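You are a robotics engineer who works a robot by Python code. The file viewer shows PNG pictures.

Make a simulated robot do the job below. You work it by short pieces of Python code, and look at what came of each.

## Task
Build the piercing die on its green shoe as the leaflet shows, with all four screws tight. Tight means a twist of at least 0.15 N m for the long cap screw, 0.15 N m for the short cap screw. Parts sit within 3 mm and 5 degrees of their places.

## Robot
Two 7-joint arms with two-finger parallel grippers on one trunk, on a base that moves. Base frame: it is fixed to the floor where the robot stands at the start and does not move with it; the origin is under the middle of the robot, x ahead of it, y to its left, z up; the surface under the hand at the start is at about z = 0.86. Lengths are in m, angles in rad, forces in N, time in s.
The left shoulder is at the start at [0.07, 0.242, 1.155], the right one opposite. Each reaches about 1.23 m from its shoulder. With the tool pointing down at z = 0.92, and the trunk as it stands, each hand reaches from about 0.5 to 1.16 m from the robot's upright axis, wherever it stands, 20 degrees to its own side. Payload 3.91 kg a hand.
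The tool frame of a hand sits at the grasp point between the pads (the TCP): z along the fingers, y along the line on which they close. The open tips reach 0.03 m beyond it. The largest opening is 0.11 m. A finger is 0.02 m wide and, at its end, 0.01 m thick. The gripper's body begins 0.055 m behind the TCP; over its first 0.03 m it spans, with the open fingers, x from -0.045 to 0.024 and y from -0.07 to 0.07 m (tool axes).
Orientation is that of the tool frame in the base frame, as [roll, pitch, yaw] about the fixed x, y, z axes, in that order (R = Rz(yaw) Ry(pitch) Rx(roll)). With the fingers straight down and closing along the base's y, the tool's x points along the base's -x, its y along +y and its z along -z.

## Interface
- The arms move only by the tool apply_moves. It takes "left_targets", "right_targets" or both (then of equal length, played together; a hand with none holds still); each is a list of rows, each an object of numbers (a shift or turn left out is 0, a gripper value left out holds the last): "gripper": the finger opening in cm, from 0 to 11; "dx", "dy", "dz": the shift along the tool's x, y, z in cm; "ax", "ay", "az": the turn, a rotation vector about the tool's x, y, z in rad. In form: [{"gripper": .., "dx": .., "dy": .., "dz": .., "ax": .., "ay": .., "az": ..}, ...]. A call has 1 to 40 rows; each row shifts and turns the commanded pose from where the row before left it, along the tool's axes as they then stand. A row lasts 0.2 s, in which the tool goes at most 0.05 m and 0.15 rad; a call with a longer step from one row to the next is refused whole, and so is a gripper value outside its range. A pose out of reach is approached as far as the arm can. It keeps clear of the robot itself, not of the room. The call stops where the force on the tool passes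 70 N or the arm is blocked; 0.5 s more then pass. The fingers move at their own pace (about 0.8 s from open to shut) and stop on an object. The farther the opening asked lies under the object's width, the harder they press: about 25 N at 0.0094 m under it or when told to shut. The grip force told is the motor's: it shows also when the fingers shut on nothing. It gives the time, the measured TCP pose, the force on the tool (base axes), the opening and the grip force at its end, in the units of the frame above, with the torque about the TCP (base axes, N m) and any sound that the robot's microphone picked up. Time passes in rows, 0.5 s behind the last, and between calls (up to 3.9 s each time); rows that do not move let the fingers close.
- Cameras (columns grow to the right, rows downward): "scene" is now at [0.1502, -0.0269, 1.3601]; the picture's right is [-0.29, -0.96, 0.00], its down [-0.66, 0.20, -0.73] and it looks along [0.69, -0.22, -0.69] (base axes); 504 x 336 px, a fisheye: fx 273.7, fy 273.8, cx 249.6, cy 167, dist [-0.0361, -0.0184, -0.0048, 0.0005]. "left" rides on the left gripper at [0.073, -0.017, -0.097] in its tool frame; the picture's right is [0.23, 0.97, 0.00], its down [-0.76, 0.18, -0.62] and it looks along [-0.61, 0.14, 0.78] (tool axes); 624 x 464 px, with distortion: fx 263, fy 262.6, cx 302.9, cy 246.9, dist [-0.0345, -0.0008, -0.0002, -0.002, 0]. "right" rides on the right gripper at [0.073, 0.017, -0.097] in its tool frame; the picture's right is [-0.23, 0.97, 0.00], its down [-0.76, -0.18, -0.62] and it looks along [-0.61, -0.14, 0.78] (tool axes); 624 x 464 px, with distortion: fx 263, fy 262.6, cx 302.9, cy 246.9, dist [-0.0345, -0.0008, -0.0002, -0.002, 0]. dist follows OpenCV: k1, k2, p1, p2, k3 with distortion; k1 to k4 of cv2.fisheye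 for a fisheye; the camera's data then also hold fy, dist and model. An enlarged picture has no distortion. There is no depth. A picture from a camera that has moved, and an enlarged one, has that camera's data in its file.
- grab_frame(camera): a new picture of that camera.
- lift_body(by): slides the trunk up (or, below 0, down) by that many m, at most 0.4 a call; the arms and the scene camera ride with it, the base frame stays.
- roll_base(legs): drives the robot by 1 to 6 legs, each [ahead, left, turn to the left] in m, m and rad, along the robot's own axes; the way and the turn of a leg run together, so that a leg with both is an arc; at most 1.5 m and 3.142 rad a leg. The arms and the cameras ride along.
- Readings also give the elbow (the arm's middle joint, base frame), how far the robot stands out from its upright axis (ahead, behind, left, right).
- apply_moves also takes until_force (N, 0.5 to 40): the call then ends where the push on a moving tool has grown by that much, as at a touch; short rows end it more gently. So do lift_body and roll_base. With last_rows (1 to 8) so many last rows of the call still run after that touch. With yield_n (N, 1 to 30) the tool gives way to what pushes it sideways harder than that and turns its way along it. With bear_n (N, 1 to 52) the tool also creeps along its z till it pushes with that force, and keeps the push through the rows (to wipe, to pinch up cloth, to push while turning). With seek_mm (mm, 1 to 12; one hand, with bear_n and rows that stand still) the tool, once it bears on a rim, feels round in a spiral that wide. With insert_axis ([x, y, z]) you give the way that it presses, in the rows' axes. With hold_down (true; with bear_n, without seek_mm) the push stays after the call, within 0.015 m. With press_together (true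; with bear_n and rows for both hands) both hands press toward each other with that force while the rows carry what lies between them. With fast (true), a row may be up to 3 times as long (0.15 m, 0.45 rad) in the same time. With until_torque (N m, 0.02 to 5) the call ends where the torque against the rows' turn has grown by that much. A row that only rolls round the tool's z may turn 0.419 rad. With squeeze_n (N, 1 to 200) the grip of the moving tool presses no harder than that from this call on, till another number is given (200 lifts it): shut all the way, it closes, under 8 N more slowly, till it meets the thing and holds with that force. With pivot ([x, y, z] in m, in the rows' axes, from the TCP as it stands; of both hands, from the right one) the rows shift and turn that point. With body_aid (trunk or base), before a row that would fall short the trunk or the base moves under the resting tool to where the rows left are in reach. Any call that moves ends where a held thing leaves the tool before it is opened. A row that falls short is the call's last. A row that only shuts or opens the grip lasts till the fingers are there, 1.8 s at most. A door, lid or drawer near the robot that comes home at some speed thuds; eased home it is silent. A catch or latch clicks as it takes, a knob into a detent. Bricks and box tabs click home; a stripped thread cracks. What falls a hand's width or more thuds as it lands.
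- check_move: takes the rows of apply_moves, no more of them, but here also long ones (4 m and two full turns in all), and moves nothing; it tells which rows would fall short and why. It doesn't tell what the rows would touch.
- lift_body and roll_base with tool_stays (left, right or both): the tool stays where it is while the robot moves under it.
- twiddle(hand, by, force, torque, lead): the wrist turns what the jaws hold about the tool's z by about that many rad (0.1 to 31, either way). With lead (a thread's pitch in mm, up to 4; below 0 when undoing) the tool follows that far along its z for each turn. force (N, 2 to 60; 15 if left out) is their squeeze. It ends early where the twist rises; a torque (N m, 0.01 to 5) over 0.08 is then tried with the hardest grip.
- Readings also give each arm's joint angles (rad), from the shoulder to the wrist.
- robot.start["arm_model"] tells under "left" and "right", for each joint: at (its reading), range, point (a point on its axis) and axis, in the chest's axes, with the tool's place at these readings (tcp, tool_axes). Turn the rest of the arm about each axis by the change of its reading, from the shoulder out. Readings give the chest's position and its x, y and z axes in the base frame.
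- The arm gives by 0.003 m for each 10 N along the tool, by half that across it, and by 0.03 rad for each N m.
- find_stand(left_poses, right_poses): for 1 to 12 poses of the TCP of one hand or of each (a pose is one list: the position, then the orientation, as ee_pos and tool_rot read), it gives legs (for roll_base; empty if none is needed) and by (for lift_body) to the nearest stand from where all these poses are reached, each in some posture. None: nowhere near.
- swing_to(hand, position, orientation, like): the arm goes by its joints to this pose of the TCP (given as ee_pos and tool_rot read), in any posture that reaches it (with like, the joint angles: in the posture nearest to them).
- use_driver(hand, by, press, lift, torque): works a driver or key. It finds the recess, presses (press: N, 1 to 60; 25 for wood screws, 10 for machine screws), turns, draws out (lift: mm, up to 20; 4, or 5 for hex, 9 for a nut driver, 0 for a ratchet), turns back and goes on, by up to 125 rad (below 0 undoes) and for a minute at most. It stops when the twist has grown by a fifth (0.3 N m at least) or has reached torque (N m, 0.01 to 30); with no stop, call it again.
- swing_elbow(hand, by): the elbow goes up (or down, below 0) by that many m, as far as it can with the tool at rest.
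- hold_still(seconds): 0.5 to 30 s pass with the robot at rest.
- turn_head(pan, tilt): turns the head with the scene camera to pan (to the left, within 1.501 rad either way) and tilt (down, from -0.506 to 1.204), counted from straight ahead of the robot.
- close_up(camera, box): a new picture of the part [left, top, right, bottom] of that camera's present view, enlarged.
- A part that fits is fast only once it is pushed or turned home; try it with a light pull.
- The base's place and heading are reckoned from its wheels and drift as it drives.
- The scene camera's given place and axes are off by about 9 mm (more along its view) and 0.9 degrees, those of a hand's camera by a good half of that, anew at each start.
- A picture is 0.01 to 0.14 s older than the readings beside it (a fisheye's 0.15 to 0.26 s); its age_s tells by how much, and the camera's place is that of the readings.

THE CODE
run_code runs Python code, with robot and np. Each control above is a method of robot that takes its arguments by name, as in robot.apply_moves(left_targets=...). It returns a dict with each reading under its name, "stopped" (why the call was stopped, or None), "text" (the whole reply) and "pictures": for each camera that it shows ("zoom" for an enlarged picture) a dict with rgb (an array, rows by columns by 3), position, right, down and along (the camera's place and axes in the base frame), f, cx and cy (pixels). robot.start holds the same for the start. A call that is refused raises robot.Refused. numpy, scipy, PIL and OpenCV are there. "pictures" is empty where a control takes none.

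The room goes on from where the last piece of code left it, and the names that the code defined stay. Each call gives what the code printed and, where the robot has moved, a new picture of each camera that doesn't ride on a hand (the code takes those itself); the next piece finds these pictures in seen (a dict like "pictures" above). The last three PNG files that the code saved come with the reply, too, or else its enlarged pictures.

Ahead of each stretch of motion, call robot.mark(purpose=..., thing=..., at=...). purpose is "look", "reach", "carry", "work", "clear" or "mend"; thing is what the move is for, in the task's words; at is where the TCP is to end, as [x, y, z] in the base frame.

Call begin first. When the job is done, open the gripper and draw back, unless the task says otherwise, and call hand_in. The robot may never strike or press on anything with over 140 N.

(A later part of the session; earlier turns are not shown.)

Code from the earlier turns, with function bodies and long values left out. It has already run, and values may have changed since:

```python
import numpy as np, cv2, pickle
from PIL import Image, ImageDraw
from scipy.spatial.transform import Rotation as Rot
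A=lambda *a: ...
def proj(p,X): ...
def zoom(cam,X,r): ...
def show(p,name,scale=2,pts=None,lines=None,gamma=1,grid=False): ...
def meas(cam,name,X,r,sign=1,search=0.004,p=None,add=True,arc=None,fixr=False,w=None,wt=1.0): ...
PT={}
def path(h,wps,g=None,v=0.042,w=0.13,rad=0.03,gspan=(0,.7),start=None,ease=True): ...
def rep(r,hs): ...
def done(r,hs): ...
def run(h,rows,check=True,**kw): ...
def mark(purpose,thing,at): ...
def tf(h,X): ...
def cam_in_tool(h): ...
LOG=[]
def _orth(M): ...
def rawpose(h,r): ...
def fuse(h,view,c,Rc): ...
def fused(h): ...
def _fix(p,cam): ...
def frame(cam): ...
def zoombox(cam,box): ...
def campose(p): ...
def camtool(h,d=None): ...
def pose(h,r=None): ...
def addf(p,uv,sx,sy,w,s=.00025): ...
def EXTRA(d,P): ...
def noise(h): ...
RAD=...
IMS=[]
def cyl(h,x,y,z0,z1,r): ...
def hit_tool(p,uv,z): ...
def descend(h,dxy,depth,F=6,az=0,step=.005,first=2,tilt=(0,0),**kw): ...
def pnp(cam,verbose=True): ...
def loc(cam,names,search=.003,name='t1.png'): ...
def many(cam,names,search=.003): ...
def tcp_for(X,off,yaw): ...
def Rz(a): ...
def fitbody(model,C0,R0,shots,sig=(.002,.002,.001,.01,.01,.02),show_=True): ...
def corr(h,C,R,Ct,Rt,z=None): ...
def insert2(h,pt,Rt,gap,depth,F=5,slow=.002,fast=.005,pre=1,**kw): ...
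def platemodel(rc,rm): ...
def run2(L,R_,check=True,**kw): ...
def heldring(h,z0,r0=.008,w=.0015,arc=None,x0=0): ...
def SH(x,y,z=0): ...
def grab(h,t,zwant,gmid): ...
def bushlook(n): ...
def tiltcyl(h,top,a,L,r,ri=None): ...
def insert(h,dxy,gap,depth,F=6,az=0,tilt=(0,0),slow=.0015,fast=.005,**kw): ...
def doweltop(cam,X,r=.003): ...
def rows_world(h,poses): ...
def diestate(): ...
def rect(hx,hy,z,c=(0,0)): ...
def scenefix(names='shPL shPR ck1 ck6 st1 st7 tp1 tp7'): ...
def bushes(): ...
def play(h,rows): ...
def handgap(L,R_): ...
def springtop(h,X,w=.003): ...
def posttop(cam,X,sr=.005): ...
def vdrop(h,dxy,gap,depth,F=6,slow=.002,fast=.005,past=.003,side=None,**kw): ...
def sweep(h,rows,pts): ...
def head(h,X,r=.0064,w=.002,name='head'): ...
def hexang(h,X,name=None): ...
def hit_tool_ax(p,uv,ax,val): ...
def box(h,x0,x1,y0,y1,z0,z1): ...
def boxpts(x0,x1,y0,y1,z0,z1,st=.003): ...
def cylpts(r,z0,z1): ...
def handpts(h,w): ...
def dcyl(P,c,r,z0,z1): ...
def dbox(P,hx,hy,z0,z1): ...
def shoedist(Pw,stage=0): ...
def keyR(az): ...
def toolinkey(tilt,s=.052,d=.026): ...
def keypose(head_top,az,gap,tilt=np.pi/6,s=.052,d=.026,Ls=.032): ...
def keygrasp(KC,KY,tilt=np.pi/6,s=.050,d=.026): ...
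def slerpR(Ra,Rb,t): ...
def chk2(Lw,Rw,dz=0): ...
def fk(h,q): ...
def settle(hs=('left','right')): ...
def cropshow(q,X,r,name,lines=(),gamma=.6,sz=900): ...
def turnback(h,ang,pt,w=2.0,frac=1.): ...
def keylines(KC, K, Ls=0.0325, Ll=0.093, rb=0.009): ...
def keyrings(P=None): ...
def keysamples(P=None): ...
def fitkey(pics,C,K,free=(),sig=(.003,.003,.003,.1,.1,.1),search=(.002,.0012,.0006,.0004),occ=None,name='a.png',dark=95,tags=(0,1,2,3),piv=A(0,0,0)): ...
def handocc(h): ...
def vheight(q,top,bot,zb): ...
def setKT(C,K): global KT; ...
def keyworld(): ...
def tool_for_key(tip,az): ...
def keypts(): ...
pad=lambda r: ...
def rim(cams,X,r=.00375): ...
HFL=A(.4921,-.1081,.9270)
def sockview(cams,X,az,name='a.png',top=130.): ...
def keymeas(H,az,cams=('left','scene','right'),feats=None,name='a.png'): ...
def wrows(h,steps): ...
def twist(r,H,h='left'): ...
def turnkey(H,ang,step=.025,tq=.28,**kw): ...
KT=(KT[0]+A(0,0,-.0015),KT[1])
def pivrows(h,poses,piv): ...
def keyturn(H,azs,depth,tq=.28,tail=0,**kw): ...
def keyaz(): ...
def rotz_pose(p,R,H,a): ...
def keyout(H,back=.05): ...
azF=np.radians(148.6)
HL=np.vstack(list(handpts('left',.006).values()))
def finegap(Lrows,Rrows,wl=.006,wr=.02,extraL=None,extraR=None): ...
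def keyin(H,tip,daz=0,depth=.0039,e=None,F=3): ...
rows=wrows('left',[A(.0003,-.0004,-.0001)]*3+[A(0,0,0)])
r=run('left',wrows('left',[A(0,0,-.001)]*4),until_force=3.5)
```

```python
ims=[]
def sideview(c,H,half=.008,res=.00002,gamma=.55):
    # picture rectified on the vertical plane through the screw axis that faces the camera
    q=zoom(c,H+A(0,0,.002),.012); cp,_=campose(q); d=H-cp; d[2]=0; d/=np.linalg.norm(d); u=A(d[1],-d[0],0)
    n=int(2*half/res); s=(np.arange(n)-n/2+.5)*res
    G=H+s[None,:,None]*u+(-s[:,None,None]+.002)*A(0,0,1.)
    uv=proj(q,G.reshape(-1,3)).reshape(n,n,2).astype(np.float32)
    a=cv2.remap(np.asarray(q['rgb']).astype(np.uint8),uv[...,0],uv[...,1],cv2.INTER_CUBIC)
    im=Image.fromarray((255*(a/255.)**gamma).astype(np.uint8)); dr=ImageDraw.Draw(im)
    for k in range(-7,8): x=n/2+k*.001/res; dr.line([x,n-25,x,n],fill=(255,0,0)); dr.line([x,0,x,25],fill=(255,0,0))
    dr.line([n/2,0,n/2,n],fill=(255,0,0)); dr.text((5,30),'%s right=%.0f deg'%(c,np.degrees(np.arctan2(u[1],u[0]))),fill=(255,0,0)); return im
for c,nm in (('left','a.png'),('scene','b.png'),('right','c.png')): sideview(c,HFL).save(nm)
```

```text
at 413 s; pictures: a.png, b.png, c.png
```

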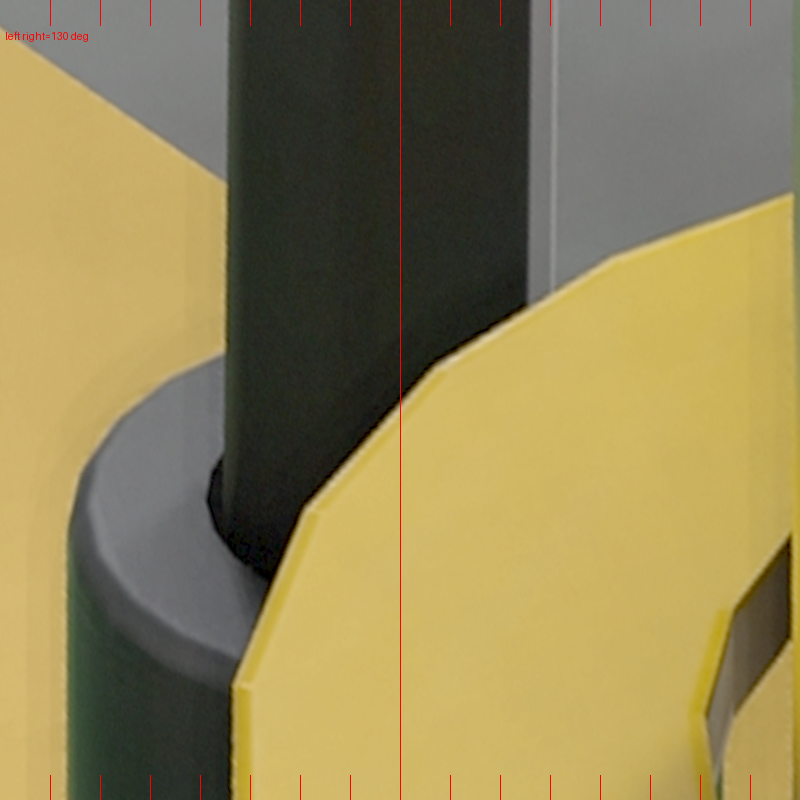

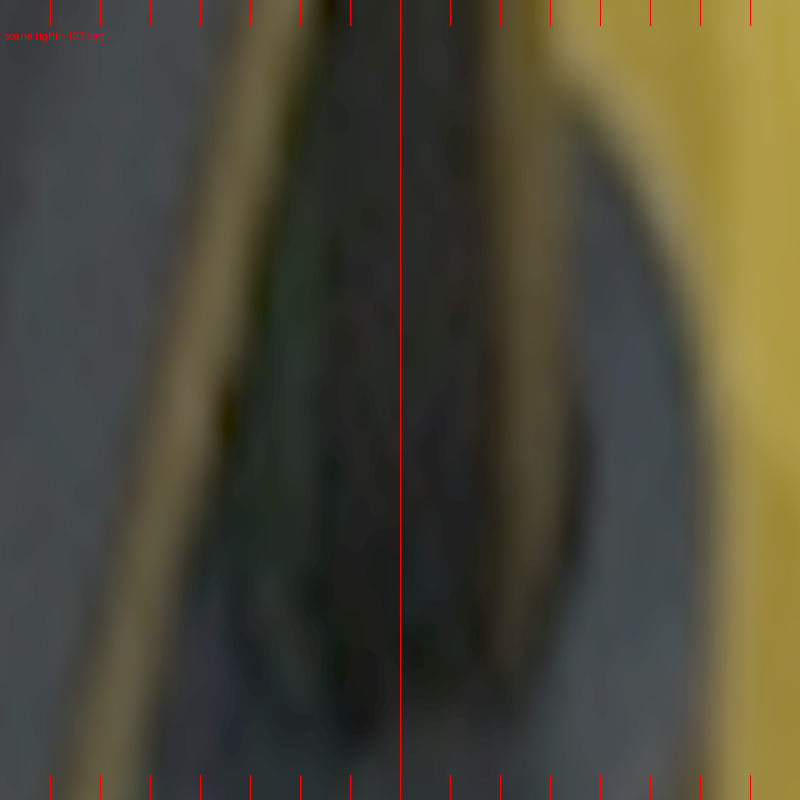

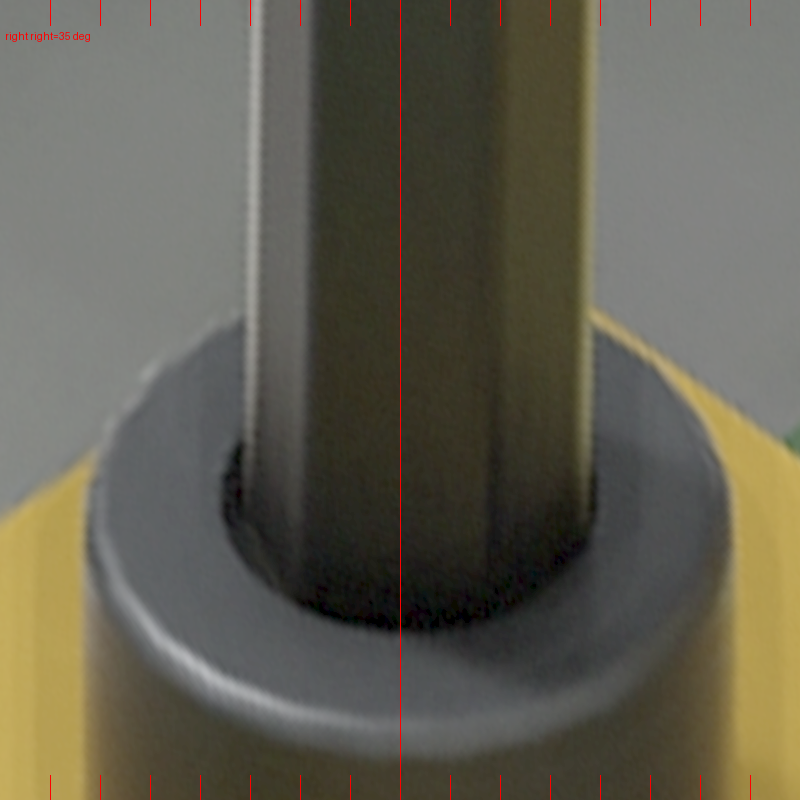

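```python
r=run('left',wrows('left',[A(-.00017,0,-.0003)]*3+[A(0,0,-.0008)]*4),until_force=5)
C1,K1,tip=keymeas(HFL,azF,feats=FE); print(KT[1][2],twist(r,HFL))
```

```text
L p=[ 0.463  -0.0617  0.9659] yaw=2.4756 lean=(-0.5669,-0.6860) F=[2.5, 0.5, 0.7] M=[-0.03, -0.1, 0.12] w=0.0054 gf=24.7 q=[ 1.03  0.69 -1.47  2.13 -1.09  0.95  0.44]
  t=414.6 stopped=None {"left joints allow a turn about the tool's z of": [3.491, -3.84]}
pnp left [ 0.85 -0.2  -0.38  0.89  1.1   0.81] res mm {'ssC1': 0.02, 'ssC2': 0.01, 'ssC3': 0.05}
pnp scene [ 0.03 -0.08  0.01  0.14  0.06 -0.  ] res mm {'ssC2': 0.07, 'ssC3': 0.16, 'tp7': 0.08, 'rk1': 0.05, 'ck1': 0.03, 'ck6': 0.04, 'ck2': 0.08}
pnp right [ 0.03 -0.07  0.35 -0.13  0.44  0.28] res mm {'ssC2': 0.03, 'ssC3': 0.03, 'ck1': 0.03, 'ck2': 0.03, 'ck3': 0.09, 'ck6': 0.04, 'ck7': 0.05}
key fit d [-0.35 -0.29  0.77  4.44 -1.49  3.07] sd [0.05 0.03 0.03 1.12 1.9  1.51] n [24, 47, 29] med [1.66, 1.2, 1.1]
leg dir [-0.0013 -0.0261 -0.9997] lever az 148.10 (want 148.60) tip-head [ 0.08 -0.29 -4.29] grip [-0.37  0.06 25.64]
[ 0.4744  0.1227 -0.8717] -0.010550000000000004
at 415 s; pictures: scene, a.png
```

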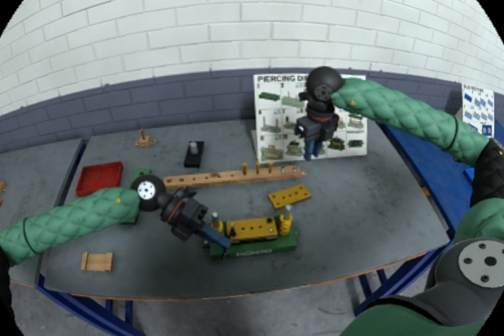

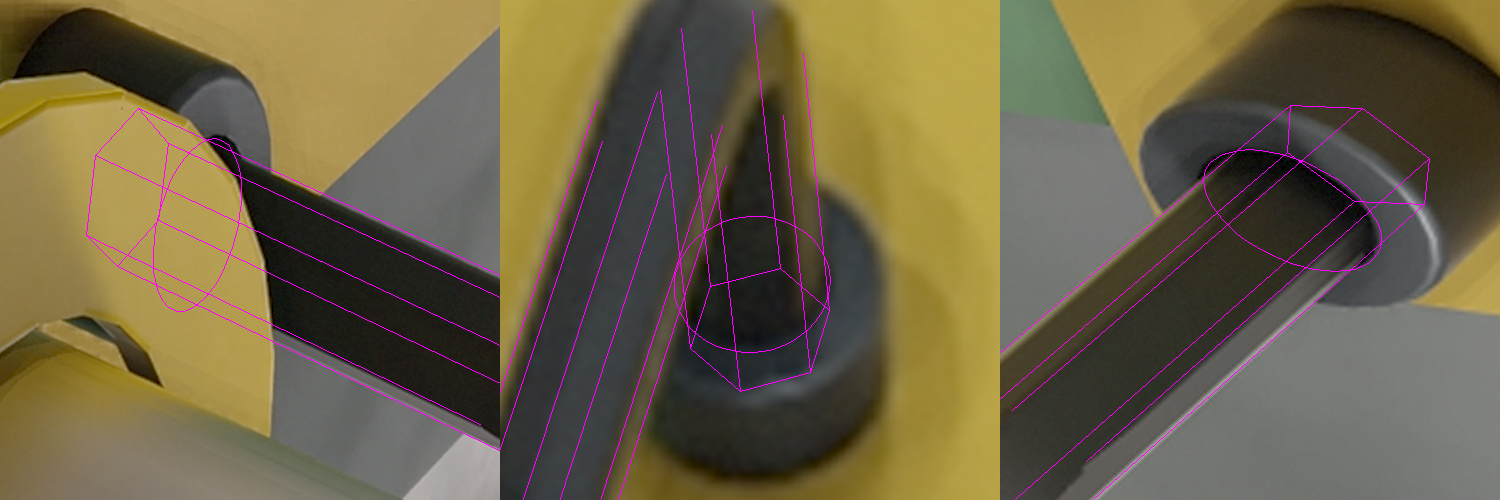

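```python
p,R=pose('left'); HP=handpts('left',.0055)
for a in (0,10,20,25,30):
    q,R1=rotz_pose(p,R,HFL,-np.radians(a)); print(a,{k:(round(shoedist(q+v@R1.T)[0]*1e3,1),shoedist(q+v@R1.T)[1]) for k,v in HP.items()},round(shoedist(q+keypts()[60:]@R1.T)[0]*1e3,1))
q,R1=rotz_pose(p,R,HFL,-np.radians(25))
if min(shoedist(q+v@R1.T)[0] for v in HP.values())>.005:
    mark('work','long cap screw (front left): tighten with the hex key',q)
    r=turnkey(HFL,np.radians(23),step=.06,tq=.3)
    C1,K1,tip=keymeas(HFL,azF,feats=FE); print(KT[1][2])
```

```text
0 {'fing': (np.float64(20.4), 'sprL'), 'body': (np.float64(22.2), 'postL'), 'cam': (np.float64(46.3), 'postL')} 23.2
10 {'fing': (np.float64(13.4), 'sprL'), 'body': (np.float64(18.9), 'postL'), 'cam': (np.float64(50.0), 'postL')} 22.7
20 {'fing': (np.float64(6.7), 'sprL'), 'body': (np.float64(18.6), 'postL'), 'cam': (np.float64(55.2), 'postL')} 21.2
25 {'fing': (np.float64(3.5), 'sprL'), 'body': (np.float64(19.4), 'postL'), 'cam': (np.float64(58.2), 'postL')} 19.8
30 {'fing': (np.float64(0.7), 'sprL'), 'body': (np.float64(21.0), 'postL'), 'cam': (np.float64(61.5), 'postL')} 18.2
at 415 s; pictures: none, as the robot has not moved
```

```python
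q,R1=rotz_pose(p,R,HFL,-np.radians(20.5))
mark('work','long cap screw (front left): tighten with the hex key',q)
r=turnkey(HFL,np.radians(20.5),step=.06,tq=.3)
C1,K1,tip=keymeas(HFL,azF,feats=FE); print(KT[1][2])
```

```text
L p=[ 0.4801 -0.0552  0.9669] yaw=2.1146 lean=(-0.7760,-0.4395) F=[-2.3, -1.4, 0.4] M=[0.04, -0.01, 0.03] w=0.0054 gf=25.3 q=[ 1.07  0.59 -1.46  1.98 -0.94  1.3   0.21]
  t=416.3 stopped=None {"left joints allow a turn about the tool's z of": [3.491, -3.84]}
twist about the screw 0.168
pnp left [ 0.45 -0.1  -0.06  0.14  0.39  0.38] res mm {'ssC1': 0.01}
pnp scene [ 0.1  -0.06  0.01  0.1   0.17 -0.02] res mm {'ssC2': 0.12, 'ssC3': 0.13, 'tp1': 0.06, 'ck1': 0.09, 'ck6': 0.05, 'ck2': 0.1}
pnp right [ 0.09 -0.1   0.35 -0.07  0.58  0.22] res mm {'ssC2': 0.03, 'ssC3': 0.03, 'ck1': 0.04, 'ck2': 0.03, 'ck3': 0.09, 'ck6': 0.04, 'ck7': 0.06}
key fit d [ -0.3    0.15   0.69 -15.46 -20.91 -12.69] sd [0.04 0.03 0.02 0.98 1.15 1.85] n [39, 57, 30] med [1.09, 1.29, 0.41]
leg dir [ 0.0064 -0.0169 -0.9998] lever az 128.32 (want 148.60) tip-head [ 0.54 -0.24 -4.17] grip [-0.47 -0.21 25.92]
[ 0.4544  0.1422 -0.8794]
at 416 s; pictures: scene, a.png
```

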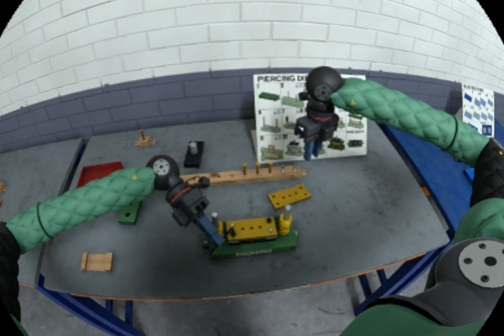

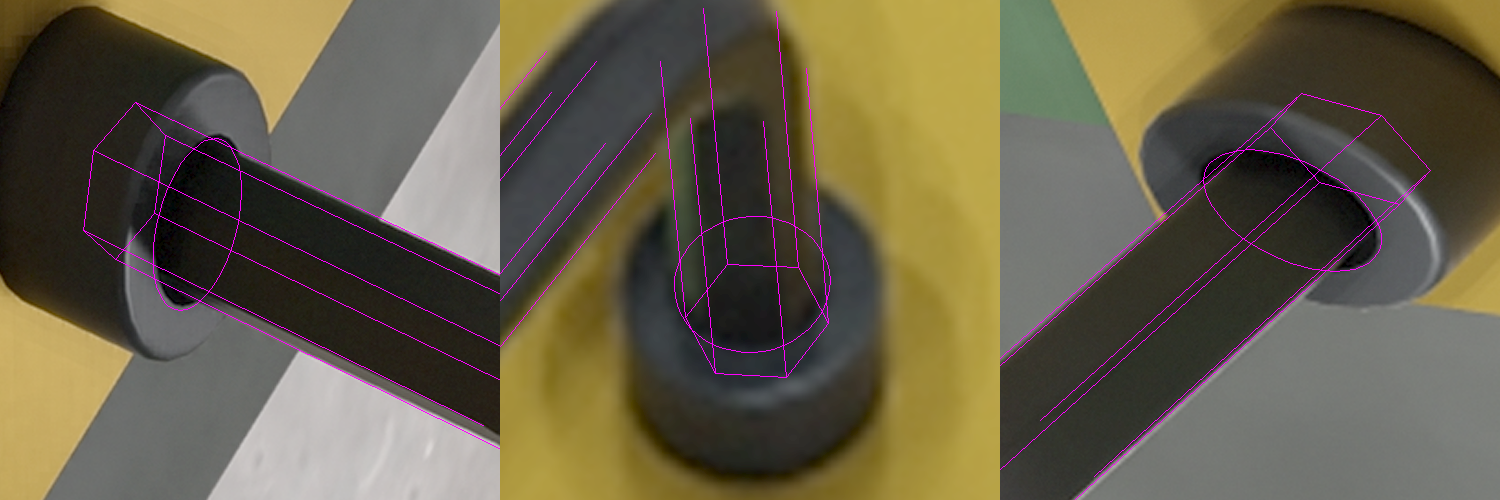

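```python
def twists(H,n=4):
    out=[]
    for i in range(n):
        r=robot.hold_still(seconds=.5); p=np.array(r['left_ee_pos']); F=np.array(r['left_mean force']); M=np.array(r['left_moment'])
        out.append((M+np.cross(p-H,F))[2]); print(F,M,'twist %.3f'%out[-1])
    done(r,[]); print('mean %.3f'%np.mean(out)); return out
tw=twists(HFL)
```

```text
[-2.31 -0.31 -1.16] [ 0.12 -0.02 -0.02] twist 0.105
[-2.42 -0.44 -1.2 ] [0.13 0.03 0.02] twist 0.153
[-2.77 -0.12 -0.56] [ 0.04  0.07 -0.01] twist 0.137
[-3.22 -0.02 -0.3 ] [ 0.11  0.07 -0.02] twist 0.150
  t=418.3 stopped=None {'left_mean force': [-3.22, -0.02, -0.3], 'right_mean force': [-0.6, -0.16, -0.44]}
mean 0.136
at 418 s; pictures: scene
```

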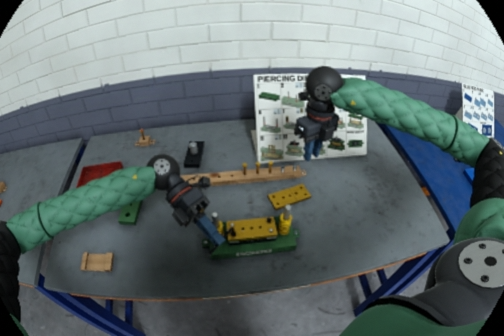

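```python
FE['left']='ssC1 ssC2 ssC3'
C1,K1,tip=keymeas(HFL,azF,feats=FE,name=None)
rows,st=keyout(HFL,back=.04)
azF2=np.radians(132+60)
ph,Rh=tool_for_key(HFL+A(0,0,.004),azF2)
# swing about the screw axis
P=[rotz_pose(st[0],st[1],HFL,a) for a in np.linspace(0,azF2-keyaz()-.04,9)[1:-1]]
rows2=path('left',P+[(ph,Rh)],start=st,rad=.004,v=.03,w=.13)
print(len(rows2),[(round(shoedist(p_+HL@R_.T)[0]*1e3),round(shoedist(p_+keypts()@R_.T)[0]*1e3)) for p_,R_ in play('left',rows+rows2)])
print(robot.check_move(left_targets=rows+rows2+[dict(dz=.4)])['text'][:300])
```

```text
pnp left [ 0.35 -0.44 -0.4   0.72  0.28  0.33] res mm {'ssC1': 0.01}
pnp scene [ 0.03 -0.06  0.    0.1   0.06 -0.01] res mm {'ssC2': 0.05, 'ssC3': 0.11, 'tp1': 0.02, 'ck1': 0.05, 'ck6': 0.01, 'ck2': 0.11}
pnp right [ 0.06 -0.08  0.36 -0.11  0.51  0.25] res mm {'ssC2': 0.03, 'ssC3': 0.04, 'ck1': 0.04, 'ck2': 0.03, 'ck3': 0.09, 'ck6': 0.04, 'ck7': 0.06}
key fit d [ 0.2   0.03 -0.09 -4.11  0.81  3.59] sd [0.04 0.03 0.02 0.98 1.13 1.65] n [39, 58, 29] med [1.24, 1.32, 0.3]
leg dir [ 0.0013 -0.0098 -1.    ] lever az 128.22 (want 148.60) tip-head [ 0.52 -0.14 -4.15] grip [-0.46 -0.09 26.2 ]
10 [(6, -1), (7, -1), (7, -1), (8, 1), (11, 6), (13, 6), (18, 6), (22, 6), (27, 6), (31, 6), (35, 6), (38, 6), (37, 7), (37, 7), (37, 8)]
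every row is in reach
at 418 s; pictures: scene, 3239_zoom.png, 3241_zoom.png, 3243_zoom.png
```

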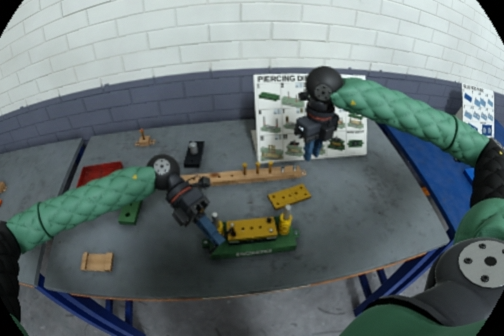

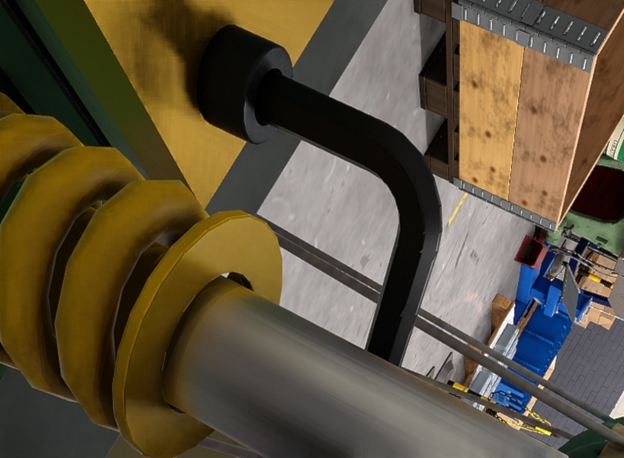

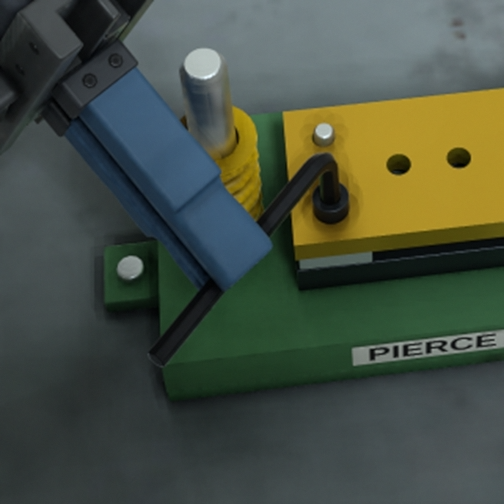

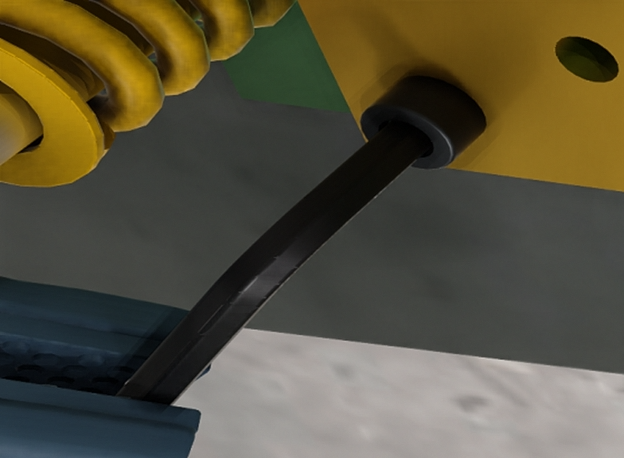

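```python
P=[(q+A(0,0,.002),R_) for q,R_ in P]
rows2=path('left',P+[(ph,Rh)],start=st,rad=.004,v=.03,w=.13)
mark('carry','hex key',ph)
r=run('left',rows+rows2+[dict(dz=0)]*2)
C1,K1,tip=keymeas(HFL,azF2,feats=FE,name=None); C1,K1,tip=keymeas(HFL,azF2,feats=FE); print(KT[1][2])
sockview(['right','left','scene'],HFL,azF2,'b.png')
```

```text
L p=[ 0.4405 -0.0949  0.9744] yaw=-3.0546 lean=(0.0492,-0.8933) F=[0.7, 0.4, -0.2] M=[0.03, 0.0, -0.01] w=0.0054 gf=25.3 q=[ 0.86  0.73 -1.43  2.39 -2.29  0.6   1.75]
  t=421.6 stopped=None {'left_mean force': [0.42, 0.43, 0.26], 'right_mean force': [-0.25, 0.03, 0.14], "left joints allow a turn about the tool's z of": [5.411, -2.094]}
pnp left [ 0.31  0.03 -0.08  0.29  1.03  0.35] res mm {'ssC1': 0.04, 'ssC2': 0.01, 'ssC3': 0.08}
pnp scene [-0.01 -0.06 -0.    0.09 -0.02  0.01] res mm {'ssC2': 0.04, 'ssC3': 0.07, 'tp1': 0.07, 'tp7': 0.07, 'rk1': 0.04, 'ck1': 0.03, 'ck6': 0.02, 'ck2': 0.08}
pnp right [ 0.04 -0.08  0.36 -0.14  0.39  0.21] res mm {'ssC2': 0.03, 'ssC3': 0.03, 'ck1': 0.03, 'ck2': 0.05, 'ck3': 0.08, 'ck6': 0.06, 'ck7': 0.05}
key fit d [-0.04 -0.12 -0.32  4.83 11.85  0.8 ] sd [0.03 0.03 0.03 1.   1.79 1.2 ] n [49, 38, 46] med [0.78, 1.57, 1.52]
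leg dir [ 0.0083 -0.0215 -0.9997] lever az 192.13 (want 192.00) tip-head [0.24 0.08 3.6 ] grip [-0.34  0.02 26.2 ]
pnp left [ 0.33  0.01 -0.08  0.25  0.95  0.36] res mm {'ssC1': 0.03, 'ssC2': 0.0, 'ssC3': 0.07}
pnp scene [-0.01 -0.06 -0.    0.09 -0.02  0.01] res mm {'ssC2': 0.05, 'ssC3': 0.08, 'tp1': 0.05, 'tp7': 0.09, 'rk1': 0.04, 'ck1': 0.05, 'ck6': 0.03, 'ck2': 0.07}
pnp right [ 0.04 -0.07  0.36 -0.14  0.4   0.24] res mm {'ssC2': 0.03, 'ssC3': 0.02, 'ck1': 0.04, 'ck2': 0.04, 'ck3': 0.09, 'ck6': 0.04, 'ck7': 0.07}
key fit d [ 0.   -0.02 -0.01  0.29  1.18  0.53] sd [0.03 0.03 0.03 1.01 1.81 1.22] n [49, 38, 47] med [0.97, 1.7, 1.59]
leg dir [ 0.0081 -0.0228 -0.9997] lever az 192.11 (want 192.00) tip-head [0.27 0.03 3.6 ] grip [-0.32  0.03 26.18]
[ 0.4673  0.139  -0.8731]
at 422 s; pictures: scene, a.png, b.png
```

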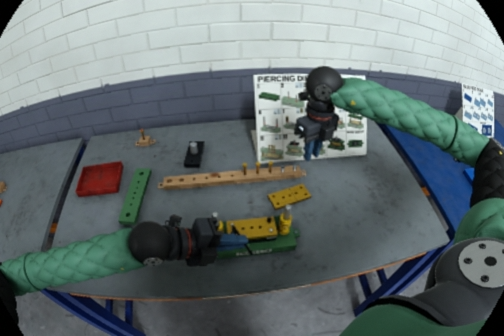

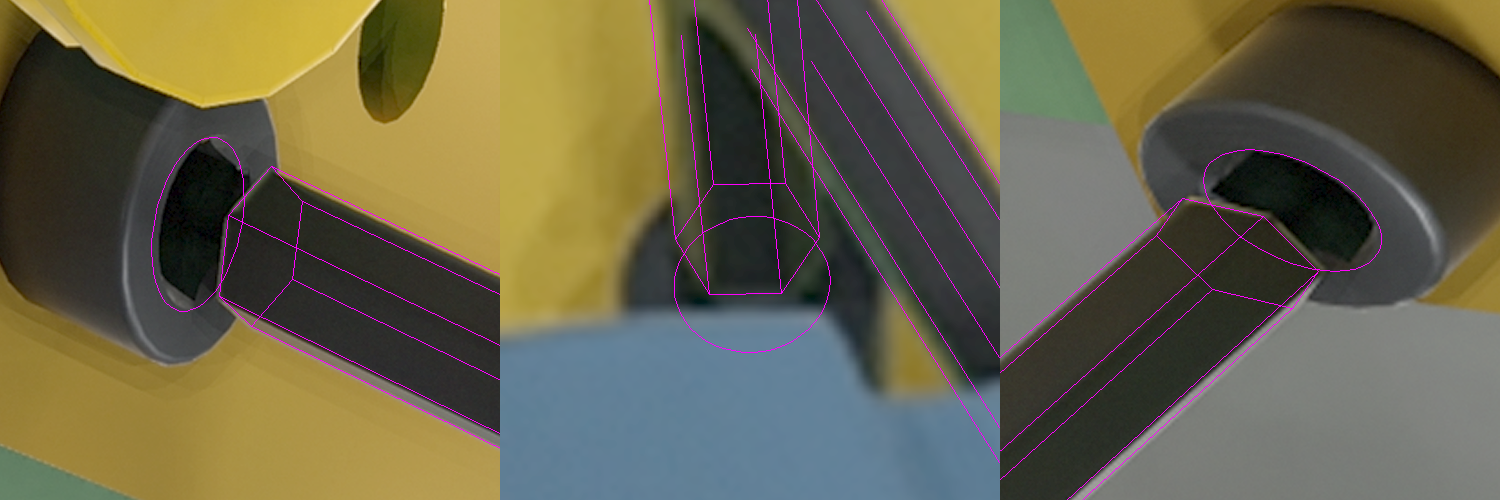

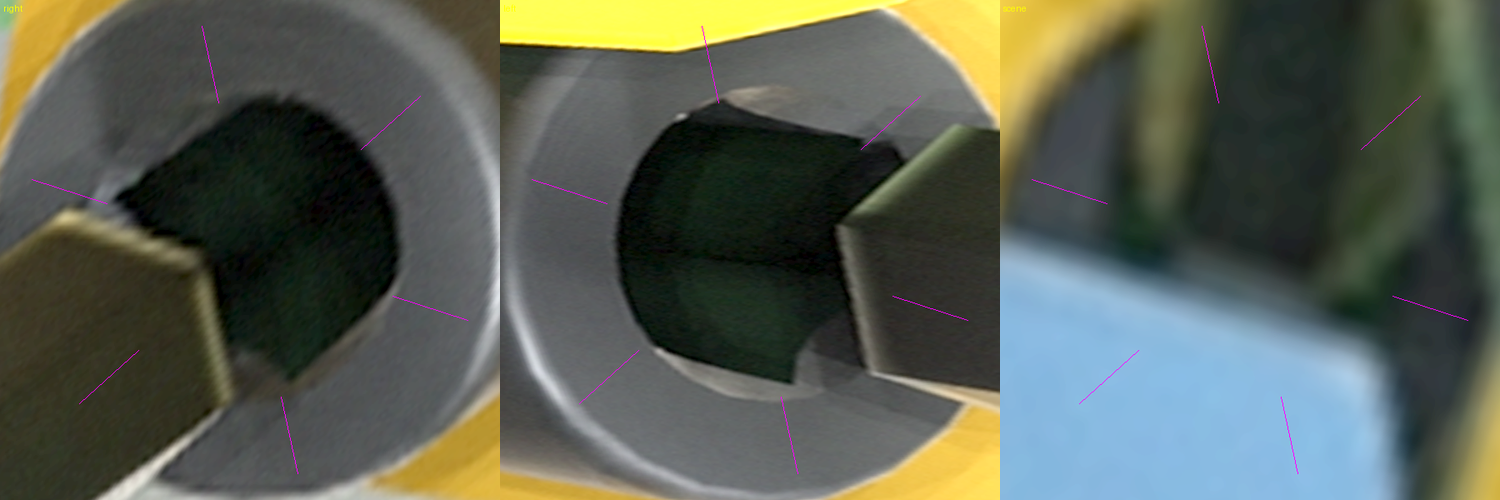

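```python
sideview('left',HFL).save('a.png'); sideview('right',HFL).save('b.png')
```

```text
at 422 s; pictures: a.png, b.png
```

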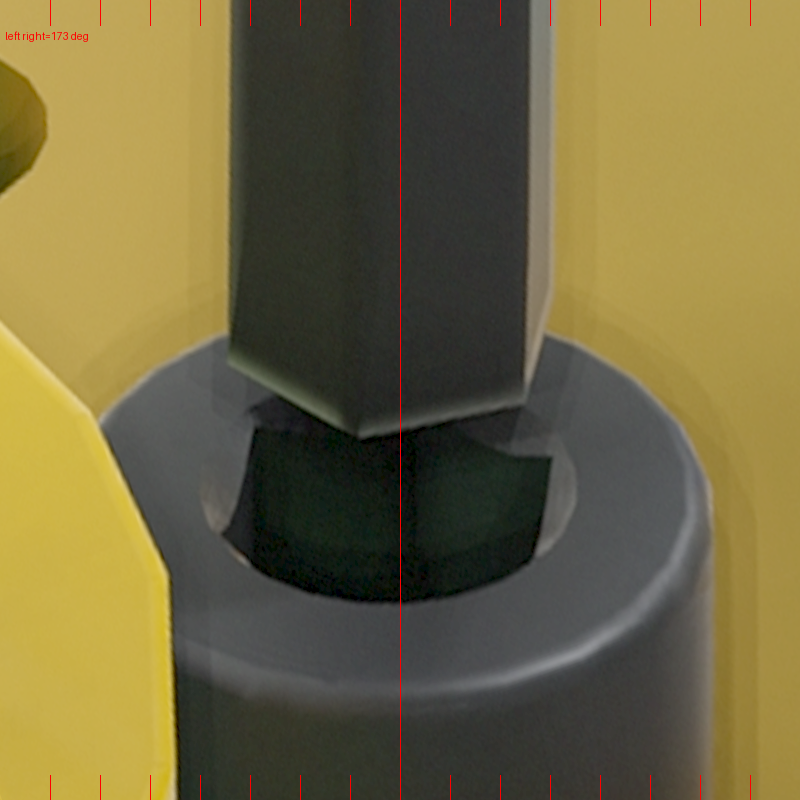

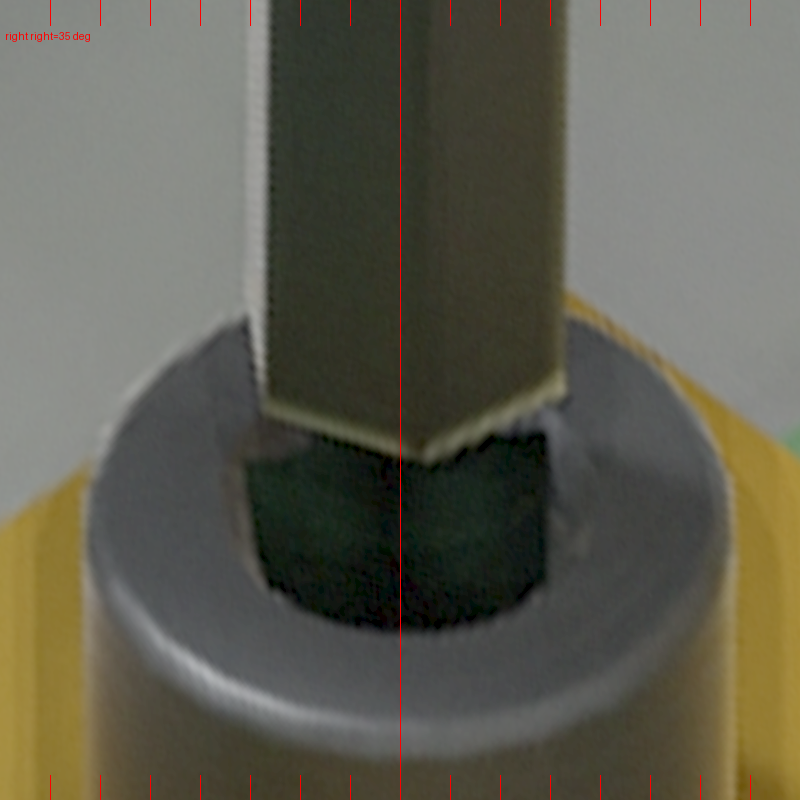

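```python
mark('carry','hex key',pose('left')[0]-A(0,0,.0075))
r=run('left',wrows('left',[A(0,0,-.00125)]*6),until_force=4.5)
C1,K1,tip=keymeas(HFL,azF2,feats=FE); print(KT[1][2],twist(r,HFL))
```

```text
L p=[ 0.44   -0.094   0.9672] yaw=-3.0566 lean=(0.0492,-0.8932) F=[0.8, -1.9, 0.2] M=[-0.04, -0.08, -0.02] w=0.0054 gf=24.7 q=[ 0.87  0.73 -1.45  2.38 -2.3   0.58  1.76]
  t=423.2 stopped=None {"left joints allow a turn about the tool's z of": [5.411, -2.094]}
pnp left [ 0.79 -0.14 -0.09  0.42  1.14  0.64] res mm {'ssC2': 0.03, 'ssC3': 0.03}
pnp scene [-0.02 -0.06  0.    0.1  -0.04  0.  ] res mm {'ssC2': 0.05, 'ssC3': 0.12, 'tp1': 0.05, 'tp7': 0.01, 'rk1': 0.04, 'ck1': 0.04, 'ck6': 0.08, 'ck2': 0.08}
pnp right [ 0.04 -0.08  0.34 -0.14  0.42  0.23] res mm {'ssC2': 0.03, 'ssC3': 0.03, 'ck1': 0.03, 'ck2': 0.03, 'ck3': 0.09, 'ck6': 0.05, 'ck7': 0.06}
key fit d [  0.19   0.26  -1.1   -5.36 -13.46  -3.8 ] sd [0.03 0.03 0.04 0.85 2.88 1.33] n [43, 38, 38] med [1.38, 0.36, 1.88]
leg dir [ 0.0122 -0.0099 -0.9999] lever az 192.29 (want 192.00) tip-head [ 0.23  0.43 -3.26] grip [-0.39  0.33 27.6 ]
[ 0.4549  0.1455 -0.8786] 0.06770999999999995
at 423 s; pictures: scene, a.png
```

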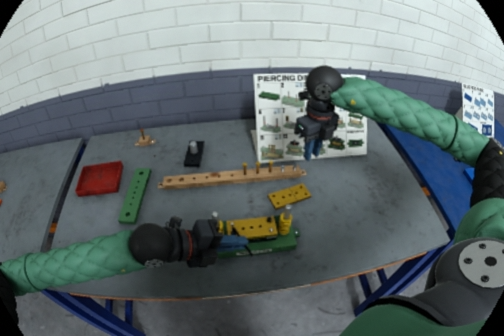

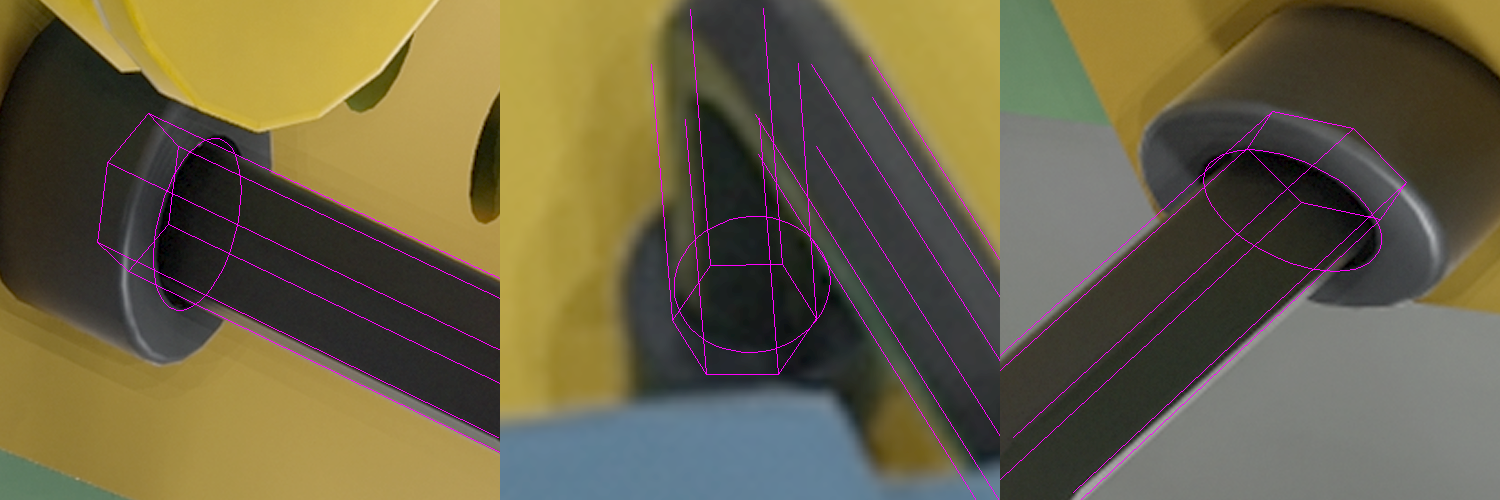

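```python
p,R=pose('left'); ang=np.radians(30); n=10
q,R1=rotz_pose(p,R,HFL,-ang); mark('work','long cap screw (front left): tighten with the hex key',q)
a=R.T@A(0,0,-ang/n); d=R.T@A(0,0,-.0006)*100
rows=[dict(ax=float(a[0]),ay=float(a[1]),az=float(a[2])) for i in range(n)]
rows[0].update(dx=float(d[0]),dy=float(d[1]),dz=float(d[2]))
r=done(robot.apply_moves(left_targets=rows,pivot=[float(v) for v in R.T@(HFL-p)],until_torque=.26),['left']); print('twist %.3f'%twist(r,HFL))
tw=twists(HFL,2)
C1,K1,tip=keymeas(HFL,azF2,feats=FE); print(KT[1][2])
```

```text
L p=[ 0.4528 -0.072   0.9675] yaw=2.7026 lean=(-0.4076,-0.7979) F=[-2.3, -7.6, 0.8] M=[0.0, 0.08, -0.14] w=0.0054 gf=24.7 q=[ 1.12  0.73 -1.61  2.21 -1.18  0.65  0.63]
  t=425.6 stopped=None {"left joints allow a turn about the tool's z of": [3.665, -4.189]}
twist 0.242
[-3.5  -4.51 -0.05] [-0.01  0.13 -0.12] twist 0.178
[-3.97 -3.67 -0.12] [ 0.06  0.11 -0.07] twist 0.213
  t=426.6 stopped=None {'left_mean force': [-3.97, -3.67, -0.12], 'right_mean force': [-0.06, -0.12, 0.09]}
mean 0.196
pnp left [ 0.01 -0.   -0.17  0.82  0.4  -0.13] res mm {'ssC1': 0.05, 'ssC2': 0.02, 'ssC3': 0.06}
pnp scene [ 0.01 -0.08  0.01  0.13  0.03  0.  ] res mm {'ssC2': 0.07, 'ssC3': 0.12, 'tp7': 0.04, 'rk1': 0.08, 'ck1': 0.05, 'ck6': 0.05, 'ck2': 0.05}
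pnp right [ 0.06 -0.08  0.33 -0.11  0.4   0.21] res mm {'ssC2': 0.03, 'ssC3': 0.03, 'ck1': 0.04, 'ck2': 0.04, 'ck3': 0.09, 'ck6': 0.05, 'ck7': 0.06}
key fit d [ -0.73   1.02   2.3  -33.97   9.62   3.67] sd [0.07 0.05 0.05 0.87 2.52 1.94] n [6, 52, 24] med [1.15, 0.75, 5.19]
leg dir [-0.0123 -0.0126 -0.9998] lever az 163.93 (want 192.00) tip-head [-1.27  0.38 -3.6 ] grip [-1.5   0.9  26.85]
[ 0.4639  0.1735 -0.8687]
at 427 s; pictures: scene, a.png
```

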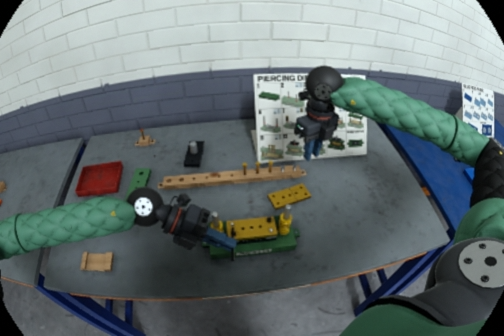

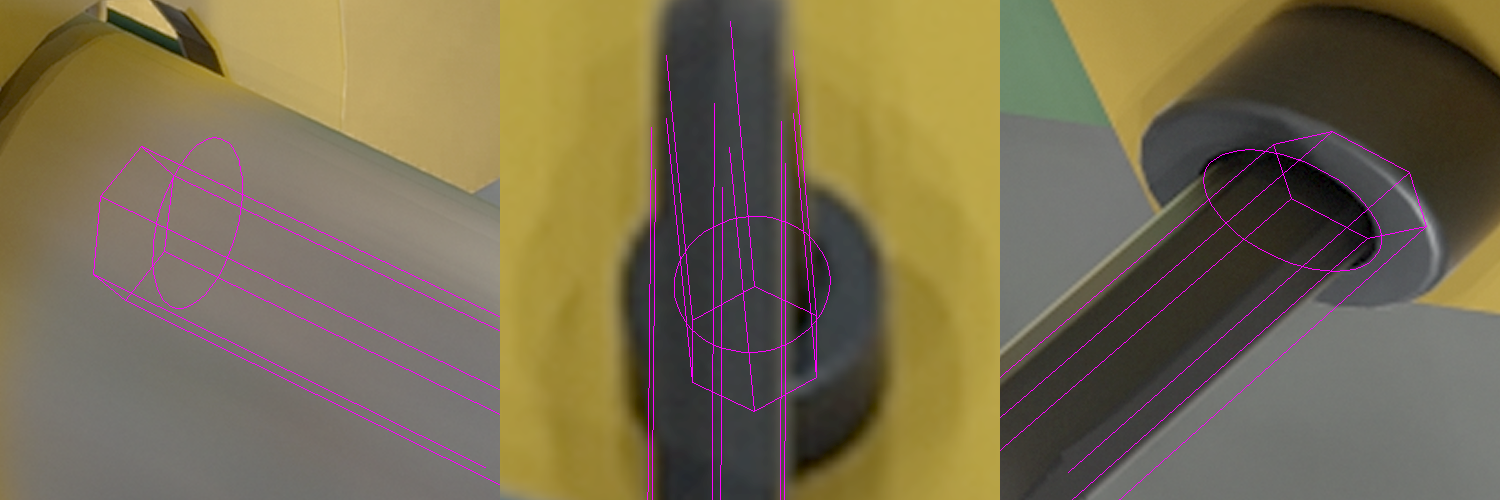

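```python
p,R=pose('left'); ang=np.radians(18); n=5
q,R1=rotz_pose(p,R,HFL,-ang); mark('work','long cap screw (front left): tighten with the hex key',q)
a=R.T@A(0,0,-ang/n); d=R.T@A(-.0005,-.0002,0)*100
rows=[dict(ax=float(a[0]),ay=float(a[1]),az=float(a[2])) for i in range(n)]
rows[0].update(dx=float(d[0]),dy=float(d[1]),dz=float(d[2]))
r=done(robot.apply_moves(left_targets=rows,pivot=[float(v) for v in R.T@(HFL-p)],until_torque=.18),['left']); print('twist %.3f'%twist(r,HFL))
tw=twists(HFL,1)
KT=(A(.0511,.0001,.0196),KT[1])
t_,R_=toolinkey(np.pi/6,.052,.0262); Rk=R_.T; Rk=Rot.from_rotvec([0,.15,0]).as_matrix()@Rk; KT=(A(-.0004,0,.0264)-Rk@A(0,.052,0),Rk); print(KT)
C1,K1,tip=keymeas(HFL,azF2,feats=FE,name=None); C1,K1,tip=keymeas(HFL,azF2,feats=FE); print(KT[1][2])
```

```text
L p=[ 0.4666 -0.0619  0.9678] yaw=2.3856 lean=(-0.6350,-0.6266) F=[-3.5, -0.5, 1.0] M=[0.05, 0.1, 0.03] w=0.0054 gf=24.7 q=[ 1.12  0.67 -1.54  2.09 -0.98  0.99  0.35]
  t=427.9 stopped=None {"left joints allow a turn about the tool's z of": [3.491, -3.84]}
twist 0.204
[-3.69 -2.02  0.36] [0.02 0.06 0.02] twist 0.242
  t=428.4 stopped=None {'left_mean force': [-3.69, -2.02, 0.36], 'right_mean force': [-0.2, 0.26, 0.49]}
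mean 0.242
(array([0.051 , 0.    , 0.0186]), array([[ 0.0747, -0.9888, -0.1294],
       [-0.866 ,  0.    , -0.5   ],
       [ 0.4944,  0.1494, -0.8563]]))
pnp left [ 0.13  0.27  0.11 -0.04  0.28 -0.03] res mm {'ssC1': 0.05, 'ssC2': 0.05}
pnp scene [-0.03 -0.08  0.02  0.13 -0.05  0.01] res mm {'ssC2': 0.08, 'ssC3': 0.16, 'rk1': 0.04, 'ck1': 0.02, 'ck6': 0.04, 'ck2': 0.03}
pnp right [ 0.08 -0.08  0.31 -0.15  0.37  0.31] res mm {'ssC2': 0.03, 'ssC3': 0.04, 'ck1': 0.04, 'ck2': 0.04, 'ck3': 0.09, 'ck6': 0.06, 'ck7': 0.07}
key fit d [ -0.62  -0.03   1.12 -33.17 -31.23 -18.69] sd [0.04 0.03 0.02 1.08 1.62 1.53] n [35, 51, 29] med [1.78, 1.84, 0.82]
leg dir [ 0.0035 -0.0235 -0.9997] lever az 146.26 (want 192.00) tip-head [ 0.36 -0.36 -3.66] grip [-0.22 -0.04 27.08]
pnp left [ 0.12  0.29  0.09 -0.04  0.29 -0.01] res mm {'ssC1': 0.05, 'ssC2': 0.05}
pnp scene [-0.03 -0.08  0.02  0.13 -0.06  0.  ] res mm {'ssC2': 0.09, 'ssC3': 0.16, 'rk1': 0.04, 'ck1': 0.01, 'ck6': 0.03, 'ck2': 0.06}
pnp right [ 0.08 -0.09  0.32 -0.15  0.38  0.31] res mm {'ssC2': 0.03, 'ssC3': 0.03, 'ck1': 0.03, 'ck2': 0.04, 'ck3': 0.09, 'ck6': 0.06, 'ck7': 0.07}
key fit d [ 0.03  0.    0.   -0.05 -0.17  0.4 ] sd [0.04 0.03 0.02 1.15 1.62 1.46] n [35, 48, 30] med [1.78, 1.65, 1.16]
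leg dir [ 0.0033 -0.0232 -0.9997] lever az 146.27 (want 192.00) tip-head [ 0.36 -0.33 -3.7 ] grip [-0.23 -0.05 27.09]
[ 0.4643  0.1868 -0.8658]
at 428 s; pictures: scene, a.png
```

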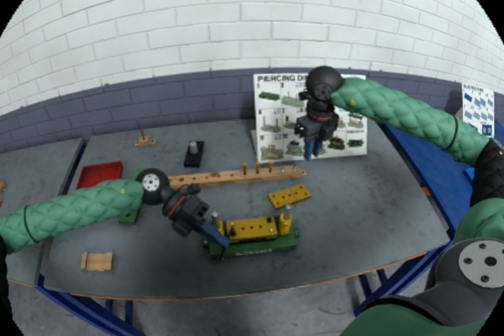

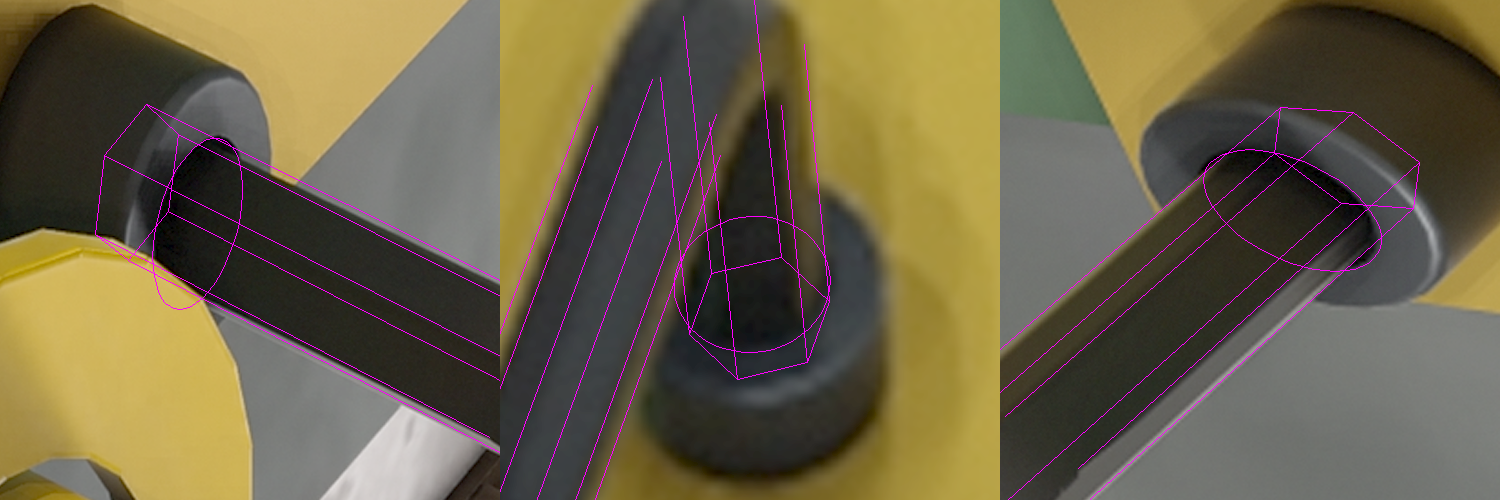

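```python
for i,r in enumerate(LOG):
    for h in ('left','right'):
        if r.get(h+'_gripper_width',0)>.04 and r.get(h+'_grip_force',0)>10: print(i,r['t'],h,r[h+'_ee_pos'],r[h+'_contact_force'],r[h+'_moment'],r[h+'_gripper_width'])
scenefix('ssC2 ssC3 rk1 ck1 ck6 ck2 ck7')
for n in ('tp1','tp2','tp3','tp4','tp5','tp6','tp7'):
    print(n,PT[n],RAD.get(n)); 
    try: meas('scene',n,PT[n],RAD[n] if np.isscalar(RAD[n]) else RAD[n][0],add=False)
    except Exception as e: print(e)
IMS.clear()
show(zoom('scene',PT['tp4'],.12),'a.png',2,gamma=.7)
```

```text
10 28.9 right [0.4555, -0.6832, 0.8931] [-1.9, -2.0, 1.8] [-0.08, -0.18, -0.01] 0.0559
11 33.9 right [0.4991, -0.1575, 0.9599] [0.6, -0.2, -6.6] [-0.02, -0.03, 0.0] 0.0559
12 37.1 right [0.497, -0.1596, 0.9208] [1.7, 1.1, -5.8] [-0.02, -0.05, 0.03] 0.0559
30 100.2 right [0.4871, -0.2054, 0.9571] [0.4, -0.4, -0.7] [0.0, -0.02, 0.0] 0.0557
31 103.5 right [0.4915, -0.2032, 0.9364] [-0.4, -1.5, -1.0] [-0.08, 0.02, 0.06] 0.0557
32 105.0 right [0.4895, -0.2044, 0.9323] [0.0, -0.2, 0.8] [-0.01, 0.03, 0.01] 0.0557
33 110.1 left [0.5084, -0.1089, 0.9576] [-0.3, -0.4, -0.6] [-0.04, 0.02, -0.03] 0.0557
34 112.1 left [0.5089, -0.1101, 0.9563] [-0.8, -0.2, 1.6] [-0.01, -0.01, -0.01] 0.0557
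35 115.5 left [0.5065, -0.1113, 0.9342] [0.0, 2.1, 1.1] [0.03, 0.05, 0.01] 0.0557
36 116.9 left [0.5071, -0.1123, 0.9347] [0.2, 2.2, -1.6] [0.06, 0.01, 0.03] 0.0557
47 162.1 right [0.4995, -0.1575, 0.9593] [1.0, 0.5, -5.6] [0.04, -0.01, 0.01] 0.0557
48 165.1 right [0.4972, -0.1572, 0.9407] [-0.4, 0.4, -4.2] [0.06, -0.02, 0.01] 0.0557
pnp scene [-0.04 -0.07  0.02  0.12 -0.06  0.  ] res mm {'ssC2': 0.09, 'ssC3': 0.16, 'rk1': 0.02, 'ck1': 0.02, 'ck6': 0.04, 'ck2': 0.05, 'ck7': 0.06}
tp1 [0.6695 0.1767 0.8768] 0.0084
scene  tp1      [0.6693 0.1767 0.8768] d=16.04 e=0.208 vs PT [-0.23 -0.01  0.  ]
tp2 [0.7067 0.1648 0.8768] 0.0044
scene  tp2      [0.701  0.1643 0.8768] d=8.03 e=0.263 vs PT [-5.62 -0.53  0.  ]
tp3 [0.7314 0.1569 0.8768] None
'tp3'
tp4 [0.7524 0.1502 0.8768] 0.0044
scene  tp4      [0.7541 0.1526 0.8768] d=8.44 e=0.219 vs PT [1.66 2.37 0.  ]
tp5 [0.7734 0.1435 0.8768] None
'tp5'
tp6 [0.7981 0.1356 0.8768] 0.0044
scene  tp6      [0.8022 0.1315 0.8768] d=7.86 e=0.313 vs PT [ 4.03 -4.05  0.  ]
tp7 [0.8353 0.1237 0.8768] 0.0084
scene  tp7      [0.8317 0.127  0.8768] d=14.33 e=0.614 vs PT [-3.55  3.29  0.  ]
at 428 s; pictures: a.png
```

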